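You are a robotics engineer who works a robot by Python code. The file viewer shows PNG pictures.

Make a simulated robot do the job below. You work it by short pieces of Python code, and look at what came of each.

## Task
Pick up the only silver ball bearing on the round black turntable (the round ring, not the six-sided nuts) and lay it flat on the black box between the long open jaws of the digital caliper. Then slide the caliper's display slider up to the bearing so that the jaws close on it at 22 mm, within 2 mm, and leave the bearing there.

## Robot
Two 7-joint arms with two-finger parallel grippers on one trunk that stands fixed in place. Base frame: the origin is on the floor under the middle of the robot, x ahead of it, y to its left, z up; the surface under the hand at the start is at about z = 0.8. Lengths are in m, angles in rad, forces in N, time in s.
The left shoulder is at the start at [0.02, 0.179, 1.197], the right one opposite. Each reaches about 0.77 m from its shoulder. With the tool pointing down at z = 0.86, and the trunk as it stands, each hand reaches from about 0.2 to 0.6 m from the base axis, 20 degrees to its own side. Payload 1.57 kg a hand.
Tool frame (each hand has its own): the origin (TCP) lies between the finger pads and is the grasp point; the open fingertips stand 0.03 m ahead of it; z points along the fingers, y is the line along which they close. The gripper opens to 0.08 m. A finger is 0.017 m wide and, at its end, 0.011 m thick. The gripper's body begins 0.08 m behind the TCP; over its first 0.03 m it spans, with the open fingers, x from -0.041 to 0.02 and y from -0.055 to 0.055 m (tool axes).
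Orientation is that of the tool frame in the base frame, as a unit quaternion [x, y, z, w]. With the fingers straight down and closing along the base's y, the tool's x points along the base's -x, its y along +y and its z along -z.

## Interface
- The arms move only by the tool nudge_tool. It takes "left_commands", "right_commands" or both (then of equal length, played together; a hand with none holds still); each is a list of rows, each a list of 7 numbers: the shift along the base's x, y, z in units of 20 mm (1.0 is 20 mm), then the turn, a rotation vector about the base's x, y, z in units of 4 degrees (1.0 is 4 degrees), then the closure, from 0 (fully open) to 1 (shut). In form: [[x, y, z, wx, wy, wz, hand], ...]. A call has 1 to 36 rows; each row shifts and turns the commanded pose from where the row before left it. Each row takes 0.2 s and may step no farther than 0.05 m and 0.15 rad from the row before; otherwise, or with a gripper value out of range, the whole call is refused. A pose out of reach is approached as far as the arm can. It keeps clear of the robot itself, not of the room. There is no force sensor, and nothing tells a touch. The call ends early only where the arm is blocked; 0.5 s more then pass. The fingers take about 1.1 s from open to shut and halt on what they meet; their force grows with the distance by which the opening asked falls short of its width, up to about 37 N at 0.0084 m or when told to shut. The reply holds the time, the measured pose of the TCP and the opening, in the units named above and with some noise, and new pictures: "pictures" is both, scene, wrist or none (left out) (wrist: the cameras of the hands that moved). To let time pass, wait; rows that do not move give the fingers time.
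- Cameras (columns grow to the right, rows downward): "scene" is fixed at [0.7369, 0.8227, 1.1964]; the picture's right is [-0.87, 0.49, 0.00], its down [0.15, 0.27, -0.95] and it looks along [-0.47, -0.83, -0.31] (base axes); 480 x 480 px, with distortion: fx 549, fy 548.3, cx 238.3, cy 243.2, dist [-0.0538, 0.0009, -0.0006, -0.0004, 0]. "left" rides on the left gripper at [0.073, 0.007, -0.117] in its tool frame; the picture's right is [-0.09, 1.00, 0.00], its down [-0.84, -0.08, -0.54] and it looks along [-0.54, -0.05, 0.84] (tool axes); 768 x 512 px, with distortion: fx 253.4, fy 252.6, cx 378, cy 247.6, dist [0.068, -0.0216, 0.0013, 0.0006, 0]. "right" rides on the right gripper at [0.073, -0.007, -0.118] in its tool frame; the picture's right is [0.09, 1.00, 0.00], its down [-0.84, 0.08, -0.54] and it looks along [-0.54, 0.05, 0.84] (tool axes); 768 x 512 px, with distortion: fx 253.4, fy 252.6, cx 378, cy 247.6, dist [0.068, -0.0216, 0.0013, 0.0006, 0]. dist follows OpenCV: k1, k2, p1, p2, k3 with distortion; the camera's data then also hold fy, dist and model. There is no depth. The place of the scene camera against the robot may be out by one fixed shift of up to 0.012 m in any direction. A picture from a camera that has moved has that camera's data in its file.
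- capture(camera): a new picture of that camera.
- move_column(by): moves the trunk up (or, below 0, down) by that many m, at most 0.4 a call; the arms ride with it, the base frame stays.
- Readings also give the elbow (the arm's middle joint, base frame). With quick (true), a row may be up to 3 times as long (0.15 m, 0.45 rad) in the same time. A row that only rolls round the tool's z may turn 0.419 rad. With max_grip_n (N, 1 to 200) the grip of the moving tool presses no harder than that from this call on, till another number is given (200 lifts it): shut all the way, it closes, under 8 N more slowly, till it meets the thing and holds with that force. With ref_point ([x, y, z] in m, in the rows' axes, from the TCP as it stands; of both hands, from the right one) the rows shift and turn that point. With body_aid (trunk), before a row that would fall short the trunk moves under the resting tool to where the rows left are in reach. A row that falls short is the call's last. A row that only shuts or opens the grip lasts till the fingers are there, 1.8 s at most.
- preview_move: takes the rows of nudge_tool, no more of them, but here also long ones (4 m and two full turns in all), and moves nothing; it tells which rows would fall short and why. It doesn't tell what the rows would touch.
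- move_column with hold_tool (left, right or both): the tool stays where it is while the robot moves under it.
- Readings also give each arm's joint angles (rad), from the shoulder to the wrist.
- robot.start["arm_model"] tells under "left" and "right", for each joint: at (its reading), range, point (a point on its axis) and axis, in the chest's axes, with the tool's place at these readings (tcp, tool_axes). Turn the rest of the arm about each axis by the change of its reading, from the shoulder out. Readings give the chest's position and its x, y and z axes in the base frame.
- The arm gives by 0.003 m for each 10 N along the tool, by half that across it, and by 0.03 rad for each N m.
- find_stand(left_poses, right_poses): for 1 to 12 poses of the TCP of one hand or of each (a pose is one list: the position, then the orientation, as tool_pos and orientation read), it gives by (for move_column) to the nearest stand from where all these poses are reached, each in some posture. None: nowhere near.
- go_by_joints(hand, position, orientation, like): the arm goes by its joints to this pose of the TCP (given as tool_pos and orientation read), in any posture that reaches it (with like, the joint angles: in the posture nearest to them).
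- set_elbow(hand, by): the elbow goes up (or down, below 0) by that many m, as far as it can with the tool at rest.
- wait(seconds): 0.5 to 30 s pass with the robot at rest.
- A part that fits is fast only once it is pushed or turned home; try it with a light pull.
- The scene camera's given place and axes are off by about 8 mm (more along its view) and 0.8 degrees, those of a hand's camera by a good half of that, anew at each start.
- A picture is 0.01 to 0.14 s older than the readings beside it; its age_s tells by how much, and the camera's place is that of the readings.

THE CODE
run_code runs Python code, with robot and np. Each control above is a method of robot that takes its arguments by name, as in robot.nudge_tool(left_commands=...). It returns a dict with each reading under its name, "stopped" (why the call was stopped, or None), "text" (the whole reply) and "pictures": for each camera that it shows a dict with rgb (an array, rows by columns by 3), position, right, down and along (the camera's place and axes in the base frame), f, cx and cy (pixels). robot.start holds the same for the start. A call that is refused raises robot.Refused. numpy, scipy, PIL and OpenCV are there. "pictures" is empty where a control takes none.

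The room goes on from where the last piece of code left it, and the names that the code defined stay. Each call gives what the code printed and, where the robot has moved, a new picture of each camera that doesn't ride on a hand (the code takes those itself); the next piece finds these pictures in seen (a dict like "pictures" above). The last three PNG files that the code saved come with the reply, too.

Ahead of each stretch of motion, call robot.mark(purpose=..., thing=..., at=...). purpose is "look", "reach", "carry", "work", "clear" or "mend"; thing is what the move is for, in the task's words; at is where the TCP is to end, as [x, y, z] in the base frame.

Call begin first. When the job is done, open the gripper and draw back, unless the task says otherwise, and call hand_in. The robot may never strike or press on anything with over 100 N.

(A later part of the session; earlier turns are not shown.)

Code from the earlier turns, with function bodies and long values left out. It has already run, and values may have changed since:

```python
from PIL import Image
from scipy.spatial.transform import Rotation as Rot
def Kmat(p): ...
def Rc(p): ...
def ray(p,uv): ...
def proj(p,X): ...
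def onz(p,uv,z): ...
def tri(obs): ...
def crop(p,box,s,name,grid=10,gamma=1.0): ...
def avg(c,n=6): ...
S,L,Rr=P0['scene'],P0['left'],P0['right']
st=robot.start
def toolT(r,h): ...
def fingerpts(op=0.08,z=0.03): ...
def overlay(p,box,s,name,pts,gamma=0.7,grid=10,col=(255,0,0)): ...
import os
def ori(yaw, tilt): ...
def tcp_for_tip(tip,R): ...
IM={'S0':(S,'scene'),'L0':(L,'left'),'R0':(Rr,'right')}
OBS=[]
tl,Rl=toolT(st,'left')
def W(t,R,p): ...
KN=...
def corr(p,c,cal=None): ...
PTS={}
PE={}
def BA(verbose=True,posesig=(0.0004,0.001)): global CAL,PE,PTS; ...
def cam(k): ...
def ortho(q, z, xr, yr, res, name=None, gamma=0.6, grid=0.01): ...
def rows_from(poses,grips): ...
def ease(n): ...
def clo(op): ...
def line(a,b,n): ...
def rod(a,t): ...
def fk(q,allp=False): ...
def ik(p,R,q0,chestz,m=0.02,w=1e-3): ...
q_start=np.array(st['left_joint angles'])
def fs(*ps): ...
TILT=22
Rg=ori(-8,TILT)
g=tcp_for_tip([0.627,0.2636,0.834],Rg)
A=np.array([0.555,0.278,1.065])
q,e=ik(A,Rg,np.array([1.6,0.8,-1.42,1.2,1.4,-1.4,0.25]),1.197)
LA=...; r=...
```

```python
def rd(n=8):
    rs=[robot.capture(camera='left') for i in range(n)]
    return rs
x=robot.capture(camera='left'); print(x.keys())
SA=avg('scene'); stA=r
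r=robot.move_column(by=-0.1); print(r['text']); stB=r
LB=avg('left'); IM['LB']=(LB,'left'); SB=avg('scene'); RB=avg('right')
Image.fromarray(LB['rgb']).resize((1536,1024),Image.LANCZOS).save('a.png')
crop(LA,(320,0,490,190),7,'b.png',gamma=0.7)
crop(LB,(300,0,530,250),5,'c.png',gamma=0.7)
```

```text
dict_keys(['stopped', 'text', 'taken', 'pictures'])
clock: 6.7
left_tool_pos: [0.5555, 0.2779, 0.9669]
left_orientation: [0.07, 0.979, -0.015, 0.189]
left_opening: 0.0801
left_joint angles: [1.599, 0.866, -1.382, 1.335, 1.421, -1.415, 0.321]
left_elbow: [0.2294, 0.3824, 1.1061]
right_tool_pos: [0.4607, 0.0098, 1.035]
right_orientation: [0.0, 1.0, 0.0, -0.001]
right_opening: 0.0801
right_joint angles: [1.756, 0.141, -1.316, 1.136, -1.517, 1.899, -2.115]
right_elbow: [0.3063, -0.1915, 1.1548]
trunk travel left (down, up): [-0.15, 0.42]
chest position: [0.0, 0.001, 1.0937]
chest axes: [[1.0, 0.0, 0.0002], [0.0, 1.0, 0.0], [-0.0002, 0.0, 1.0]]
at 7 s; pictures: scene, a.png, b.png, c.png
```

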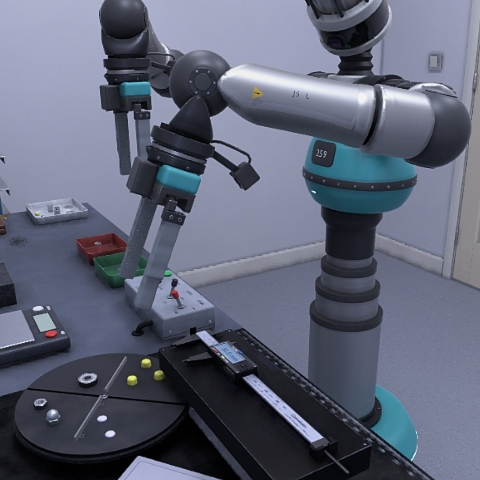

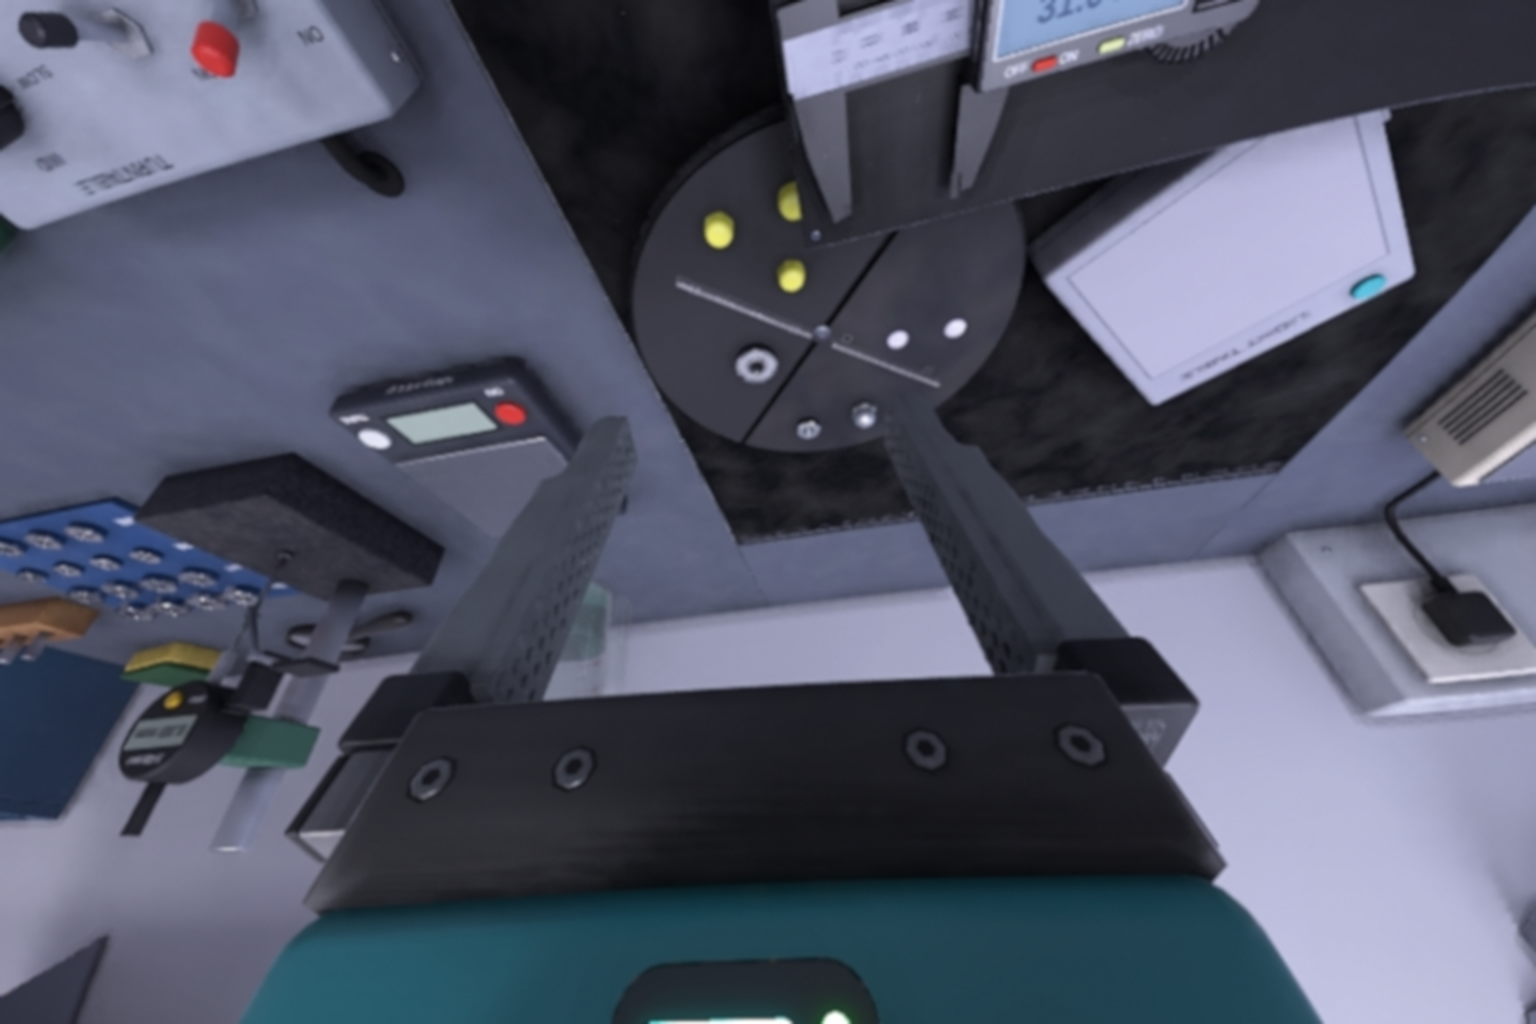

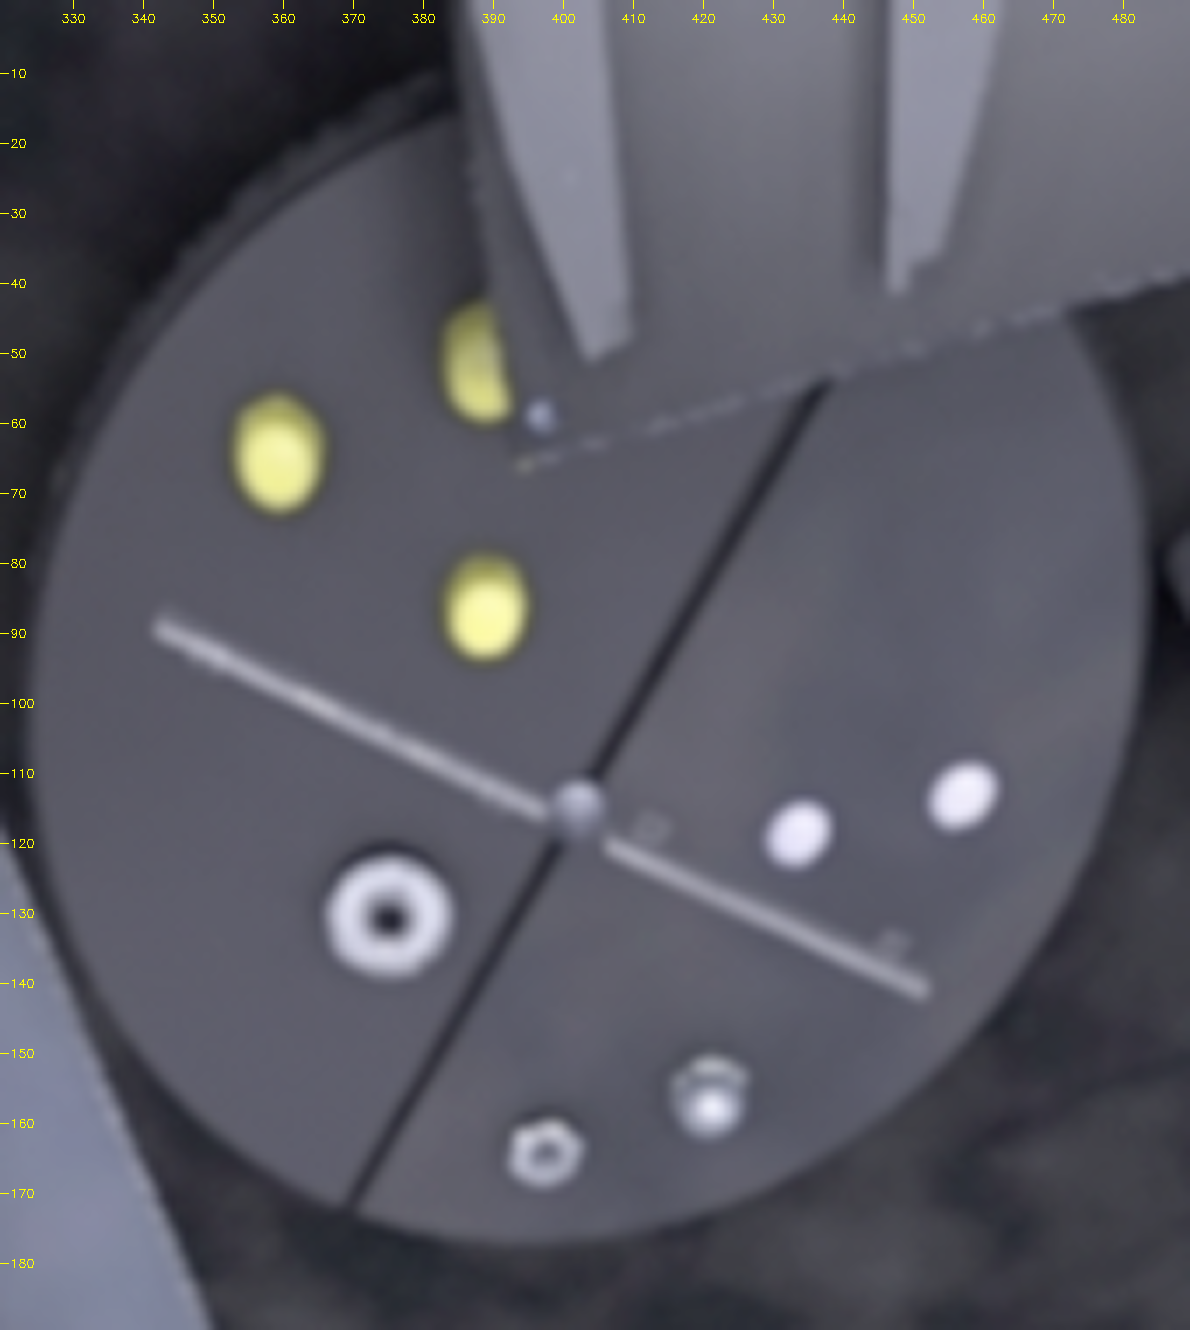

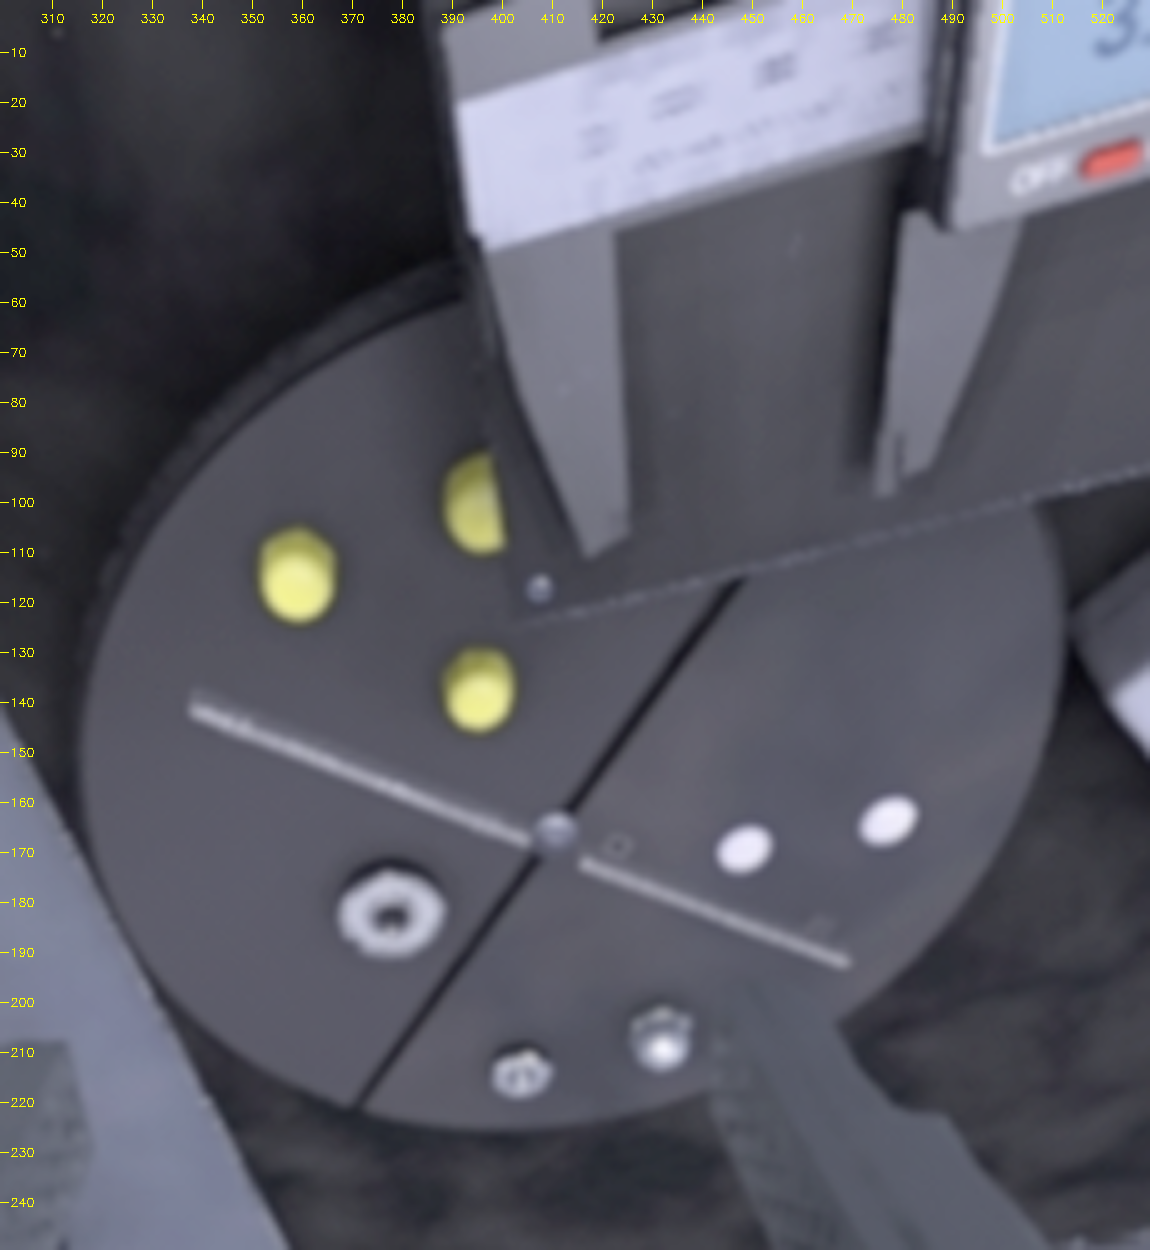

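```python
ps=[robot.capture(camera='left')['pictures']['left'] for i in range(6)]
print(np.array([p['position'] for p in ps]),np.array([p['along'] for p in ps]))
def add(im,d,s=0.5):
    for k,uv in d.items(): OBS.append((im,k,np.array(uv,float),s))
add('LA',{'bearing':(375.1,130.4),'ttc':(402.3,115),'w1':(433.7,118.7),'w2':(457.2,113.2),'screwA':(396.8,58.9),'sw':(213,169),'sr':(271.2,156.9),'teal':(624,93.6)})
add('LB',{'bearing':(377.9,182.2),'ttc':(410.7,166.2),'w1':(448.5,169.4),'w2':(477.3,163.8),'screwA':(407.6,117.2),'sw':(186.6,218.8),'sr':(255,206.7),'teal':(683.8,143.6),'red':(522,31.6),'yel':(555.6,22.3),'beam0':(395,49.8),'beam1':(390.8,20.2)})
add('LB',{'redt':(107.5,24),'blk':(24,14.7)},1.5)
IM['RB']=(RB,'right')
crop(RB,(480,170,768,350),5,'a.png',gamma=0.6)
tA,RA=toolT(stA,'left'); tB,RBm=toolT(stB,'left')
a=overlay(corr(SA,'scene'),(100,170,170,235),10,'t.png',fingerpts()@RA.T+tA); b=overlay(corr(SB,'scene'),(105,255,175,320),10,'t.png',fingerpts()@RBm.T+tB); os.remove('t.png')
Image.fromarray(np.hstack([a,b])).save('b.png')
BA()
```

```text
[[0.4441 0.2997 1.0479]
 [0.4441 0.2997 1.0479]
 [0.4441 0.2997 1.0479]
 [0.4441 0.2997 1.0479]
 [0.4441 0.2997 1.0479]
 [0.4441 0.2997 1.0479]] [[ 0.7988 -0.1677 -0.5776]
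 [ 0.7988 -0.1677 -0.5776]
 [ 0.7988 -0.1677 -0.5776]
 [ 0.7988 -0.1677 -0.5776]
 [ 0.7988 -0.1677 -0.5776]
 [ 0.7988 -0.1677 -0.5776]]
cost 26.45706979866086 271
scene [-6.9  8.6 -3.2] [-0.94  0.44  0.77]
left [-1.2  3.4  0.4] [-0.42  0.27 -0.26]
right [ 3.2 -3.  -8.6] [-0.18  0.23  0.11]
bearing [0.6252 0.2642 0.8378] [0.9 0.7 1. ]
screwA [0.5455 0.3027 0.8708] [0.8 0.5 0.9]
screwB [0.4584 0.3026 0.8708] [0.8 0.7 0.9]
red [0.5082 0.363  0.8879] [0.8 0.6 0.8]
yel [0.5083 0.3781 0.888 ] [0.8 0.6 0.8]
blue [0.4872 0.378  0.8879] [0.9 0.7 0.8]
ttc [0.6177 0.3005 0.8317] [1.  0.6 1. ]
w1 [0.6317 0.3385 0.8324] [1.  0.7 1. ]
w2 [0.6322 0.3669 0.8324] [1.  0.7 1. ]
y1 [0.5532 0.264  0.8386] [2.1 2.5 2.5]
beam0 [0.5028 0.3003 0.8794] [0.7 0.5 0.8]
beam1 [0.4903 0.3002 0.8793] [0.7 0.5 0.8]
fixtip [0.5384 0.3111 0.8785] [2.  2.2 2.2]
movtip [0.541  0.3477 0.8776] [2.  2.2 2.1]
screwC [0.4594 0.5437 0.8707] [1.1 0.9 0.9]
screwD [0.5461 0.5437 0.8707] [1.3 1.1 0.9]
nut [0.6827 0.2838 0.8379] [2.1 2.7 2.5]
green [0.4226 0.0233 0.8412] [0.8 0.9 1.2]
spacer [ 0.4637 -0.2412  0.8265] [1.1 1.8 1.8]
washer [ 0.4529 -0.1204  0.8081] [1.  1.3 1.5]
blk [0.4454 0.1087 0.8613] [0.7 0.7 0.9]
redt [0.4622 0.1484 0.8613] [0.8 0.8 0.9]
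sw [0.6341 0.0185 0.8277] [1. 1. 1.]
sr [0.6348 0.1103 0.8276] [0.9 0.8 1. ]
teal [0.6599 0.5559 0.8309] [1.6 1.6 1.8]
stain [ 0.597  -0.4146  0.8036] [3.2 6.  4.7]
[('L0', 'known', array([-1.4,  0.5])), ('LB', 'blk', array([-1.1, -0.9]))]
at 7 s; pictures: a.png, b.png
```

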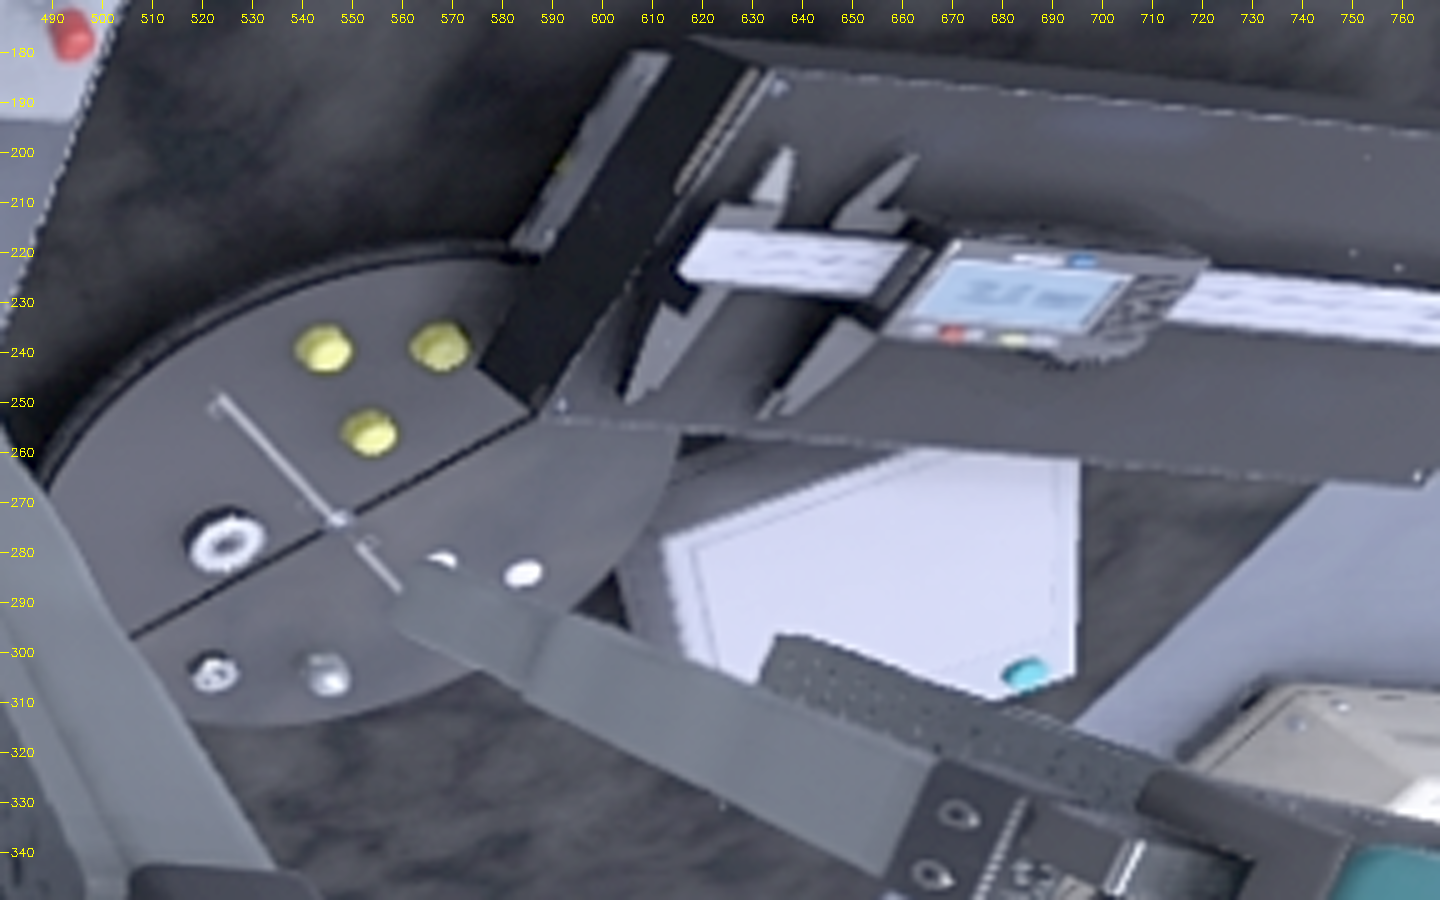

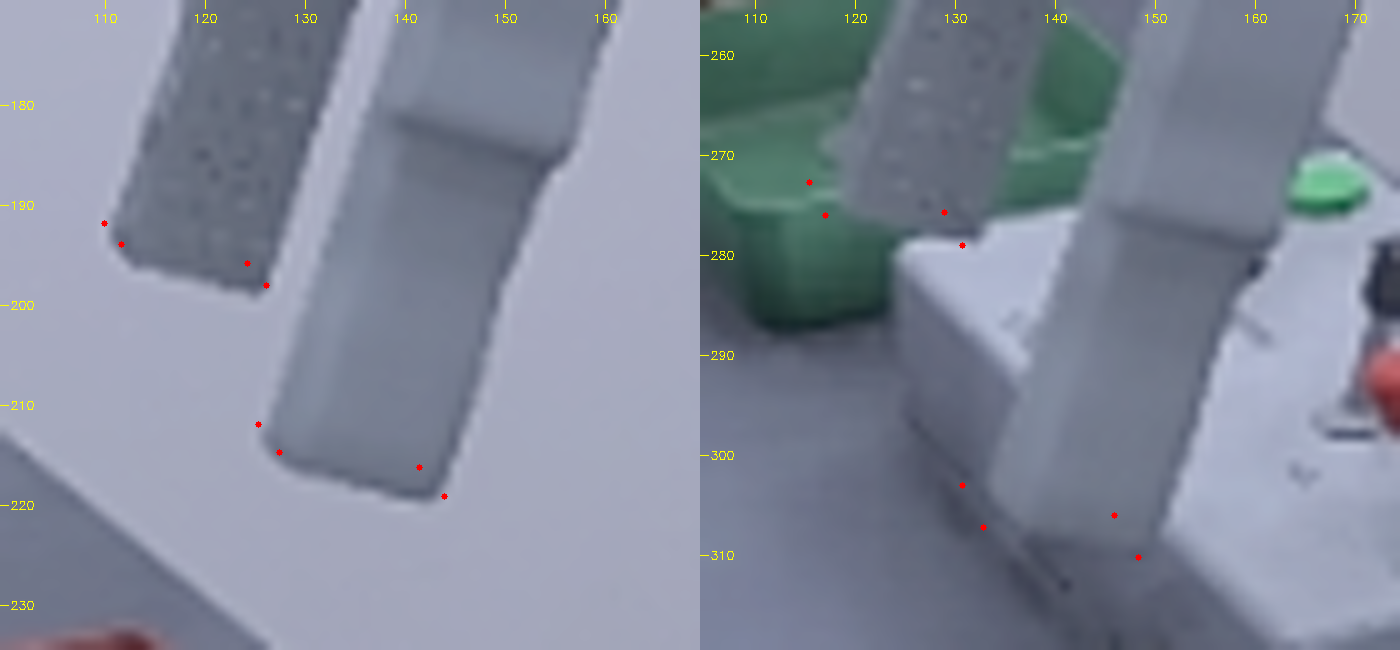

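```python
for nm,p,s_ in [('0',L,st),('A',LA,stA),('B',LB,stB)]:
    t,R=toolT(s_,'left'); print(nm,np.round(R.T@(p['position']-t),4),np.round(R.T@p['along'],4),np.round(R.T@p['right'],4))
KN+=[('S0',W(tA,RA,[0,.0505,.03]),(135.3,218.0),0.8),('S0',W(tA,RA,[0,-.04,.03]),(119,197.4),0.8),
     ('S0',W(tB,RBm,[0,.0505,.03]),(143,309.0),0.8),('S0',W(tB,RBm,[0,-.04,.03]),(125.8,277),0.8)]
add('RB',{'bearing':(525,278.2),'ttc':(547.3,273.3),'w2':(584.2,284.1),'screwA':(592,250.4),'screwB':(635.2,187),'screwD':(763,264.6),'teal':(684.7,304.2),'red':(670.2,236.2),'yel':(682.4,237.5),'blue':(696.2,221.8),'beam0':(615,224.8),'beam1':(622.6,215.2),'redt':(494,176.5)})
BA(posesig=(0.0005,0.0015))
print({k:np.round(v*1000,1) for k,v in PE.items()})
Image.fromarray(np.vstack([ortho(cam(k),0.877,(0.48,0.555),(0.29,0.42),0.000125) for k in ['LB','RB']])).save('a.png')
```

```text
0 [ 0.0743  0.007  -0.1174] [-0.5385 -0.0483  0.8413] [-0.0926  0.9957 -0.002 ]
A [ 0.0732  0.0055 -0.1152] [-0.5403 -0.0501  0.84  ] [-9.340e-02  9.956e-01 -7.000e-04]
B [ 0.075   0.0054 -0.1174] [-0.5408 -0.0502  0.8396] [-9.340e-02  9.956e-01 -6.000e-04]
cost 33.82725625762159 305
scene [-5.9  8.1 -2.4] [-0.97  0.38  0.77]
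left [-1.1  3.6  0.4] [-0.35  0.29 -0.25]
right [ 3.  -3.2 -8.2] [-0.25  0.28  0.13]
bearing [0.6246 0.2647 0.8382] [0.7 0.6 0.7]
screwA [0.545  0.3031 0.8712] [0.6 0.5 0.6]
screwB [0.4584 0.3031 0.8712] [0.6 0.6 0.6]
red [0.5078 0.3632 0.8883] [0.6 0.6 0.6]
yel [0.508  0.3783 0.8884] [0.6 0.6 0.6]
blue [0.4869 0.3783 0.8883] [0.6 0.7 0.6]
ttc [0.6171 0.3009 0.8319] [0.7 0.7 0.7]
w1 [0.6311 0.3388 0.8328] [0.7 0.7 0.7]
w2 [0.6315 0.3672 0.8328] [0.7 0.7 0.7]
y1 [0.5528 0.2645 0.839 ] [2.  2.5 2.4]
beam0 [0.5025 0.3006 0.8799] [0.5 0.5 0.6]
beam1 [0.4899 0.3006 0.88  ] [0.5 0.5 0.6]
fixtip [0.538  0.3114 0.8788] [1.9 2.2 2.1]
movtip [0.5406 0.348  0.878 ] [1.9 2.2 2. ]
screwC [0.459  0.5438 0.8712] [0.9 0.8 0.6]
screwD [0.5458 0.5437 0.8711] [1.  1.1 0.7]
nut [0.6821 0.2843 0.8383] [1.9 2.7 2.4]
green [0.4226 0.0238 0.8413] [0.8 0.9 1.1]
spacer [ 0.4638 -0.2403  0.8266] [1.1 1.8 1.7]
washer [ 0.4529 -0.1196  0.8082] [1.  1.3 1.5]
blk [0.4453 0.1092 0.8614] [0.7 0.7 0.9]
redt [0.462  0.1488 0.8615] [0.6 0.6 0.8]
sw [0.6337 0.0192 0.8278] [0.9 1.  0.9]
sr [0.6344 0.1109 0.8277] [0.8 0.8 0.8]
teal [0.6591 0.5559 0.8315] [1.3 1.6 1.4]
stain [ 0.5969 -0.4132  0.8036] [3.2 6.  4.6]
[('S0', 'known', array([ 1.4, -0.2])), ('S0', 'known', array([-1.1,  0.1])), ('L0', 'known', array([-1.6,  0.4]))]
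{'L0': array([-0. ,  0.5,  0.3, -2.3,  0.6, -0.3]), 'R0': array([ 0.1, -0.1, -0.3,  0.7,  0.3, -0. ]), 'LA': array([ 0. , -0.1, -0.5,  1.1,  0.2,  0.7]), 'LB': array([ 0.4, -0.4, -0.1,  0.9,  0. , -0.5]), 'RB': array([-0.5,  0.1,  0.1, -0.9, -0.6,  0.2])}
at 7 s; pictures: a.png
```

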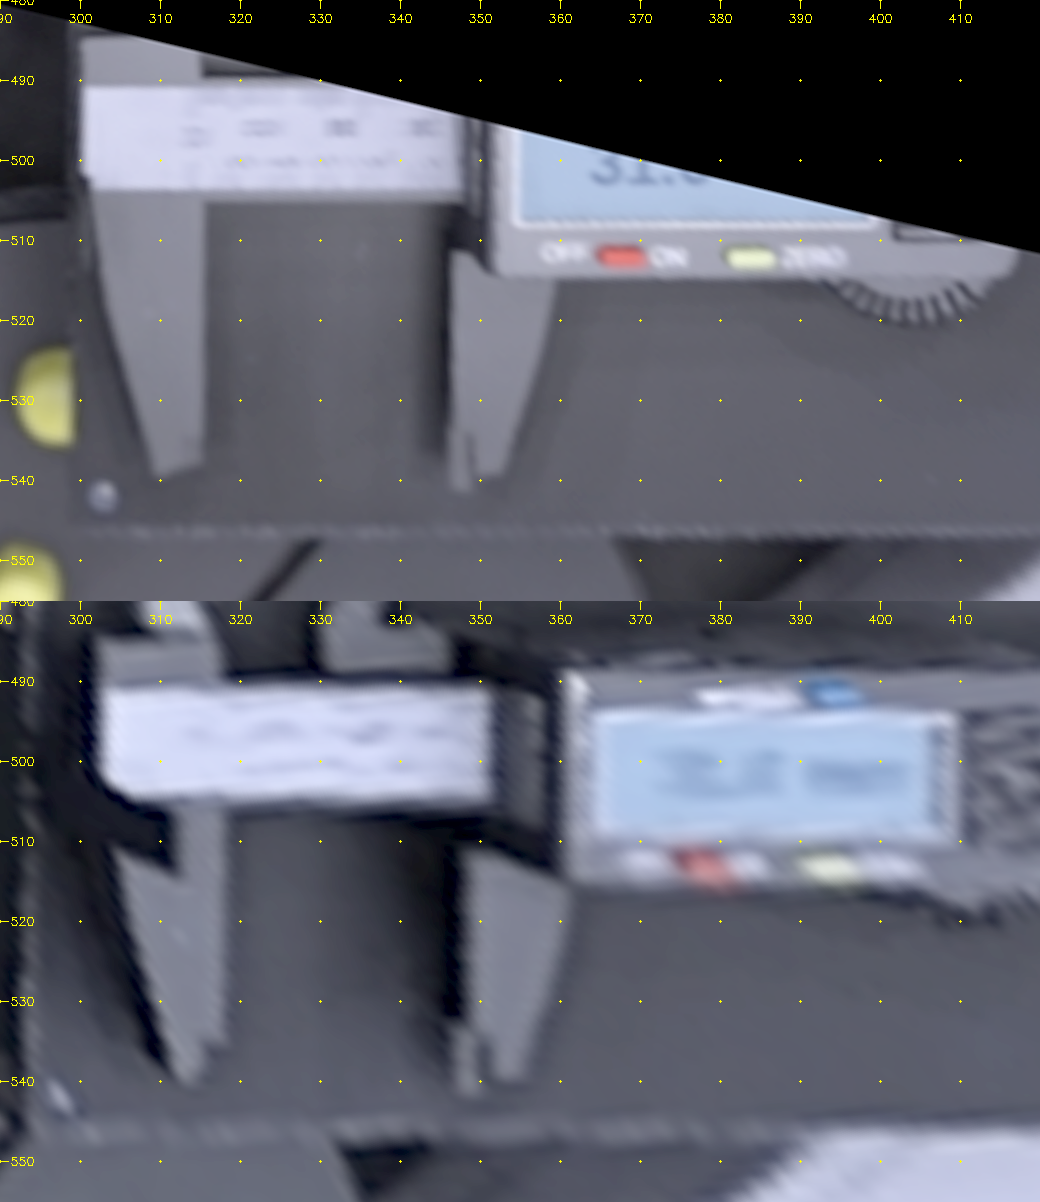

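```python
Mc=np.array([0.0735,0.0065,-0.117])
Mr=RBm.T@Rc(LB)
Mr=Rot.from_matrix([RBm.T@Rc(LB),RA.T@Rc(LA),Rl.T@Rc(L)]).mean().as_matrix()
def tool_from_cam(p):
    R=Rc(p)@Mr.T; return p['position']-R@Mc,Rot.from_matrix(R)
cur=tool_from_cam(LB); print(cur[0],np.degrees((cur[1]*Rg.inv()).as_rotvec()))
fwd=Rot.from_euler('z',-8,degrees=True).apply([1,0,0])
tipg=np.array([0.6246,0.2647,0.8354])+0.0029*fwd
g=tcp_for_tip(tipg,Rg); hov=g-Rg.apply([0,0,0.025])
cmd=(np.array([0.555,0.278,0.9655]),Rg)
path=line(cmd,(hov,Rg),7)
grips=list(np.linspace(0,clo(0.033),6)[1:])+[clo(0.033)]*2
rows=rows_from(path,grips)
print(robot.preview_move(left_commands=rows+rows_from([(hov,Rg),(g,Rg)],[0.6]))['text'])
robot.mark(purpose='reach',thing='silver ball bearing',at=[float(x) for x in g])
r=robot.nudge_tool(left_commands=rows,pictures='wrist'); print(r['text']); stC=r; cmd=(hov,Rg)
LC=avg('left'); IM['LC']=(LC,'left'); SC=avg('scene'); RC=avg('right')
cur=tool_from_cam(LC); print(hov,cur[0],np.degrees((cur[1]*Rg.inv()).as_rotvec()))
Image.fromarray(LC['rgb']).resize((1536,1024),Image.LANCZOS).save('a.png')
crop(LC,(320,130,480,260),8,'b.png',gamma=0.7)
crop(SC,(50,310,150,410),10,'c.png',gamma=0.7)
```

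```text
[0.5538579  0.27696424 0.96684577] [-0.17878166  0.09237296 -0.24096991]
every row is in reach
clock: 8.5
left_tool_pos: [0.608, 0.268, 0.8857]
left_orientation: [0.068, 0.979, -0.011, 0.189]
left_opening: 0.0326
left_joint angles: [1.461, 0.661, -1.396, 0.997, 1.363, -1.239, 0.195]
left_elbow: [0.2645, 0.3353, 1.0737]
right_tool_pos: [0.4624, 0.0102, 1.0336]
right_orientation: [0.0, 1.0, 0.0, -0.001]
right_opening: 0.0801
right_joint angles: [1.754, 0.141, -1.318, 1.136, -1.518, 1.899, -2.115]
right_elbow: [0.305, -0.1931, 1.1567]
left joints allow a turn about the tool's z of: [3.142, -2.793]
trunk travel left (down, up): [-0.15, 0.42]
chest position: [0.0002, 0.001, 1.0937]
chest axes: [[1.0, 0.0, 0.0], [0.0, 1.0, 0.0], [0.0, 0.0, 1.0]]
[0.60706893 0.26716383 0.88639511] [0.60651004 0.26686975 0.88683191] [0.16390052 0.03074166 0.1869715 ]
at 9 s; pictures: scene, a.png, b.png, c.png
```

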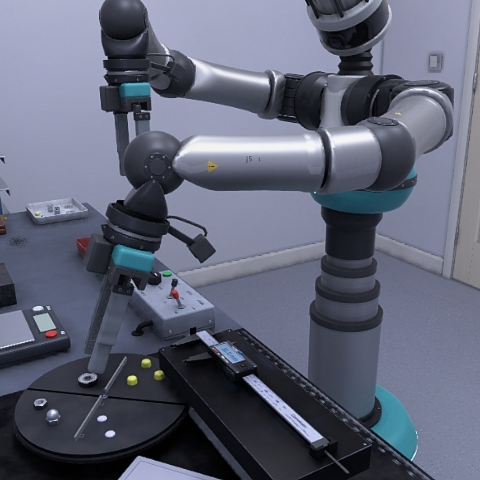

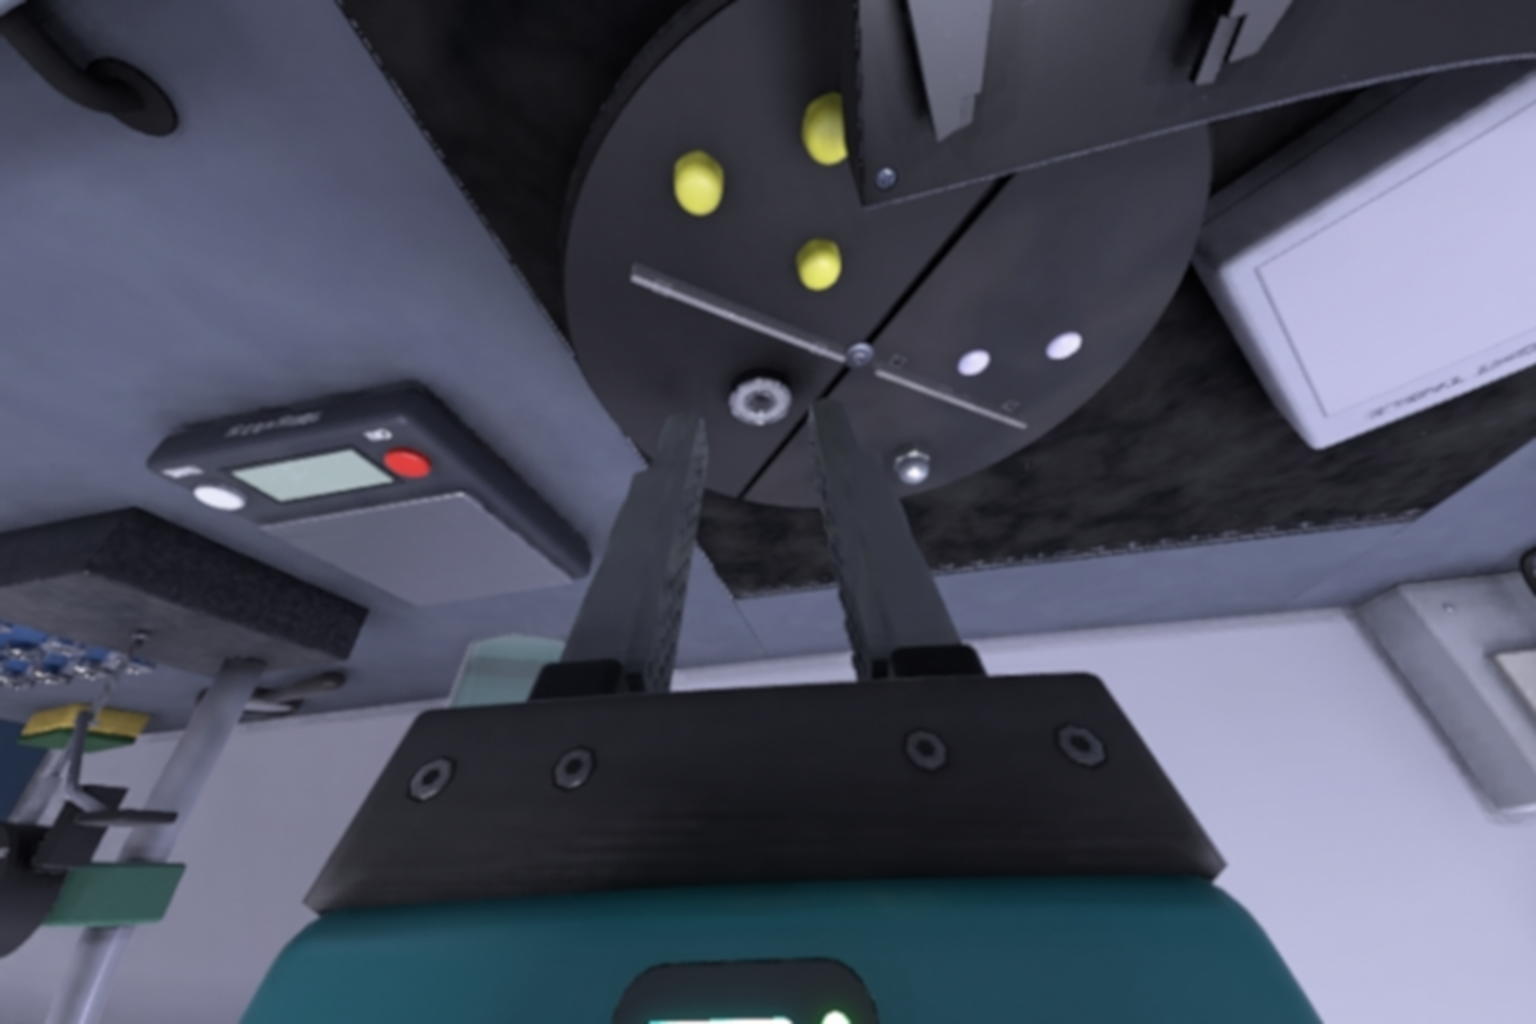

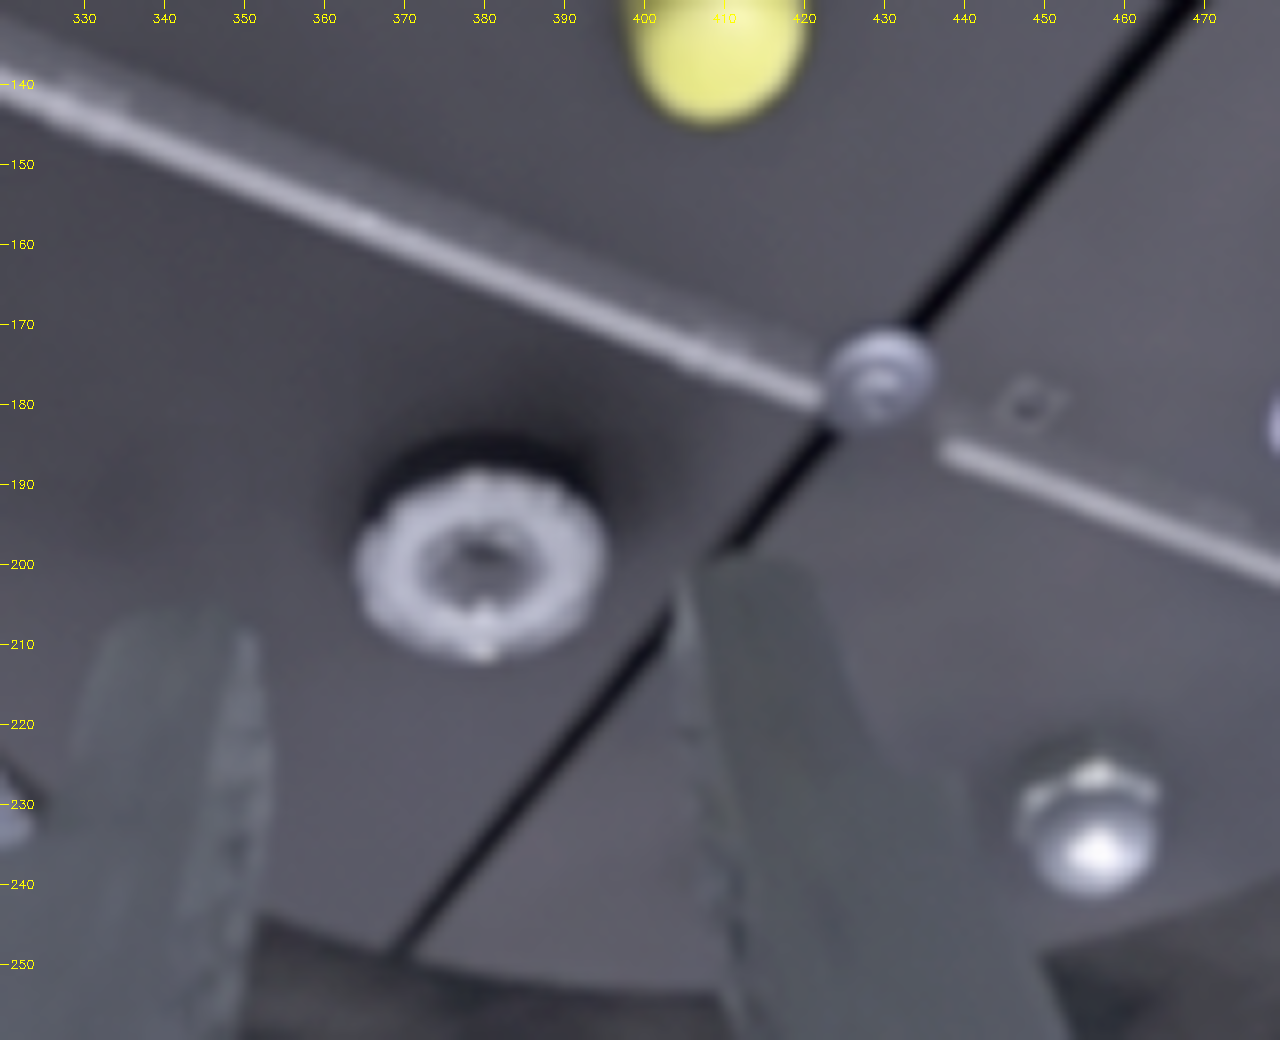

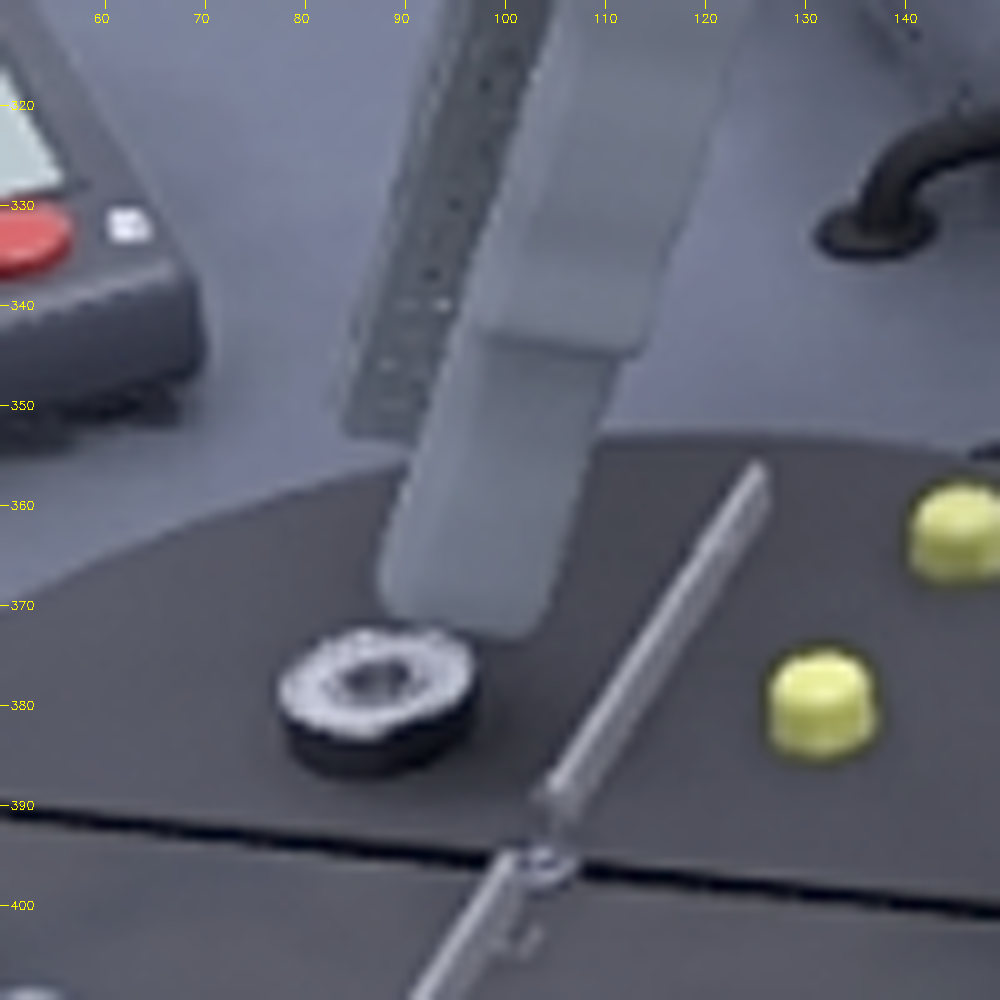

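```python
add('LC',{'bearing':(379.6,200.4),'ttc':(429.6,177),'w1':(486.6,180.8),'w2':(531.8,172.6),'screwA':(442.6,88.8),'sw':(109.2,248.5),'sr':(203.5,231.8)})
tC=np.mean([hov,cur[0],stC['left_tool_pos']],0); RCm=cur[1].as_matrix()
KN+=[('S0',W(tC,RCm,[0,.0163+.0105,.03]),(96,372.6),0.6),
     ('LC',W(tC,RCm,[.008,-.0163,.03]),(350.5,206.3),1.),('LC',W(tC,RCm,[.008,.0163,.03]),(404.5,201),1.)]
BA(posesig=(0.0004,0.001))
# bearing rim and turntable height
th=np.linspace(0,2*np.pi,24,endpoint=False)
def ring(c,r=0.011,dz=0): return np.array(c)+np.stack([r*np.cos(th),r*np.sin(th),0*th+dz],1)
b=PTS['bearing']; pts=np.vstack([ring(b),ring(b,dz=-0.007),fingerpts(0.0326)@RCm.T+tC])
overlay(cam('LC'),(330,160,440,240),12,'a.png',pts)
q=cam('S0'); q['rgb']=SC['rgb']; overlay(q,(60,340,130,400),16,'b.png',pts)
Image.fromarray(ortho(cam('LC'),0.8315,(0.58,0.66),(0.23,0.32),0.0001)).save('c.png')
```

```text
cost 47.70166890023687 331
scene [-5.3  6.9 -3.7] [-1.1   0.32  0.85]
left [-1.   2.5  0.2] [-0.58  0.35 -0.21]
right [ 2.9 -3.7 -8.4] [-0.41  0.29  0.12]
bearing [0.6255 0.2651 0.8384] [0.5 0.5 0.6]
screwA [0.5457 0.3035 0.8712] [0.4 0.4 0.5]
screwB [0.4589 0.3034 0.8711] [0.5 0.6 0.5]
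red [0.5083 0.3637 0.8882] [0.4 0.5 0.5]
yel [0.5084 0.3787 0.8883] [0.5 0.5 0.5]
blue [0.4874 0.3788 0.8882] [0.5 0.6 0.5]
ttc [0.6182 0.3015 0.8323] [0.5 0.5 0.6]
w1 [0.6319 0.3395 0.8329] [0.5 0.5 0.6]
w2 [0.6324 0.3679 0.8329] [0.5 0.5 0.6]
y1 [0.5536 0.2649 0.8389] [2.  2.4 2.4]
beam0 [0.503  0.3011 0.8797] [0.4 0.4 0.5]
beam1 [0.4904 0.3011 0.8798] [0.4 0.4 0.5]
fixtip [0.5387 0.3119 0.8788] [1.9 2.2 2.1]
movtip [0.5412 0.3485 0.878 ] [1.9 2.2 2. ]
screwC [0.4593 0.5444 0.8711] [0.8 0.8 0.6]
screwD [0.5465 0.5447 0.871 ] [0.8 1.  0.6]
nut [0.6832 0.2848 0.8386] [1.9 2.7 2.4]
green [0.4233 0.0238 0.8406] [0.7 0.8 1. ]
spacer [ 0.4647 -0.2408  0.8256] [1.  1.7 1.6]
washer [ 0.4538 -0.1198  0.8074] [0.8 1.2 1.4]
blk [0.446  0.1094 0.8609] [0.6 0.7 0.8]
redt [0.4627 0.1491 0.861 ] [0.5 0.6 0.7]
sw [0.6351 0.0196 0.8278] [0.7 0.9 0.7]
sr [0.6355 0.1112 0.8277] [0.6 0.7 0.7]
teal [0.6599 0.5565 0.832 ] [1.2 1.5 1.3]
stain [ 0.5983 -0.4142  0.8028] [3.1 5.9 4.6]
[('S0', 'known', array([1.6, 0.1])), ('L0', 'known', array([-2.2,  1.1])), ('L0', 'known', array([-1.5,  0.6])), ('LB', 'blk', array([-1.4, -0.8])), ('LC', 'known', array([ 2.1, -2. ]))]
at 9 s; pictures: a.png, b.png, c.png
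```

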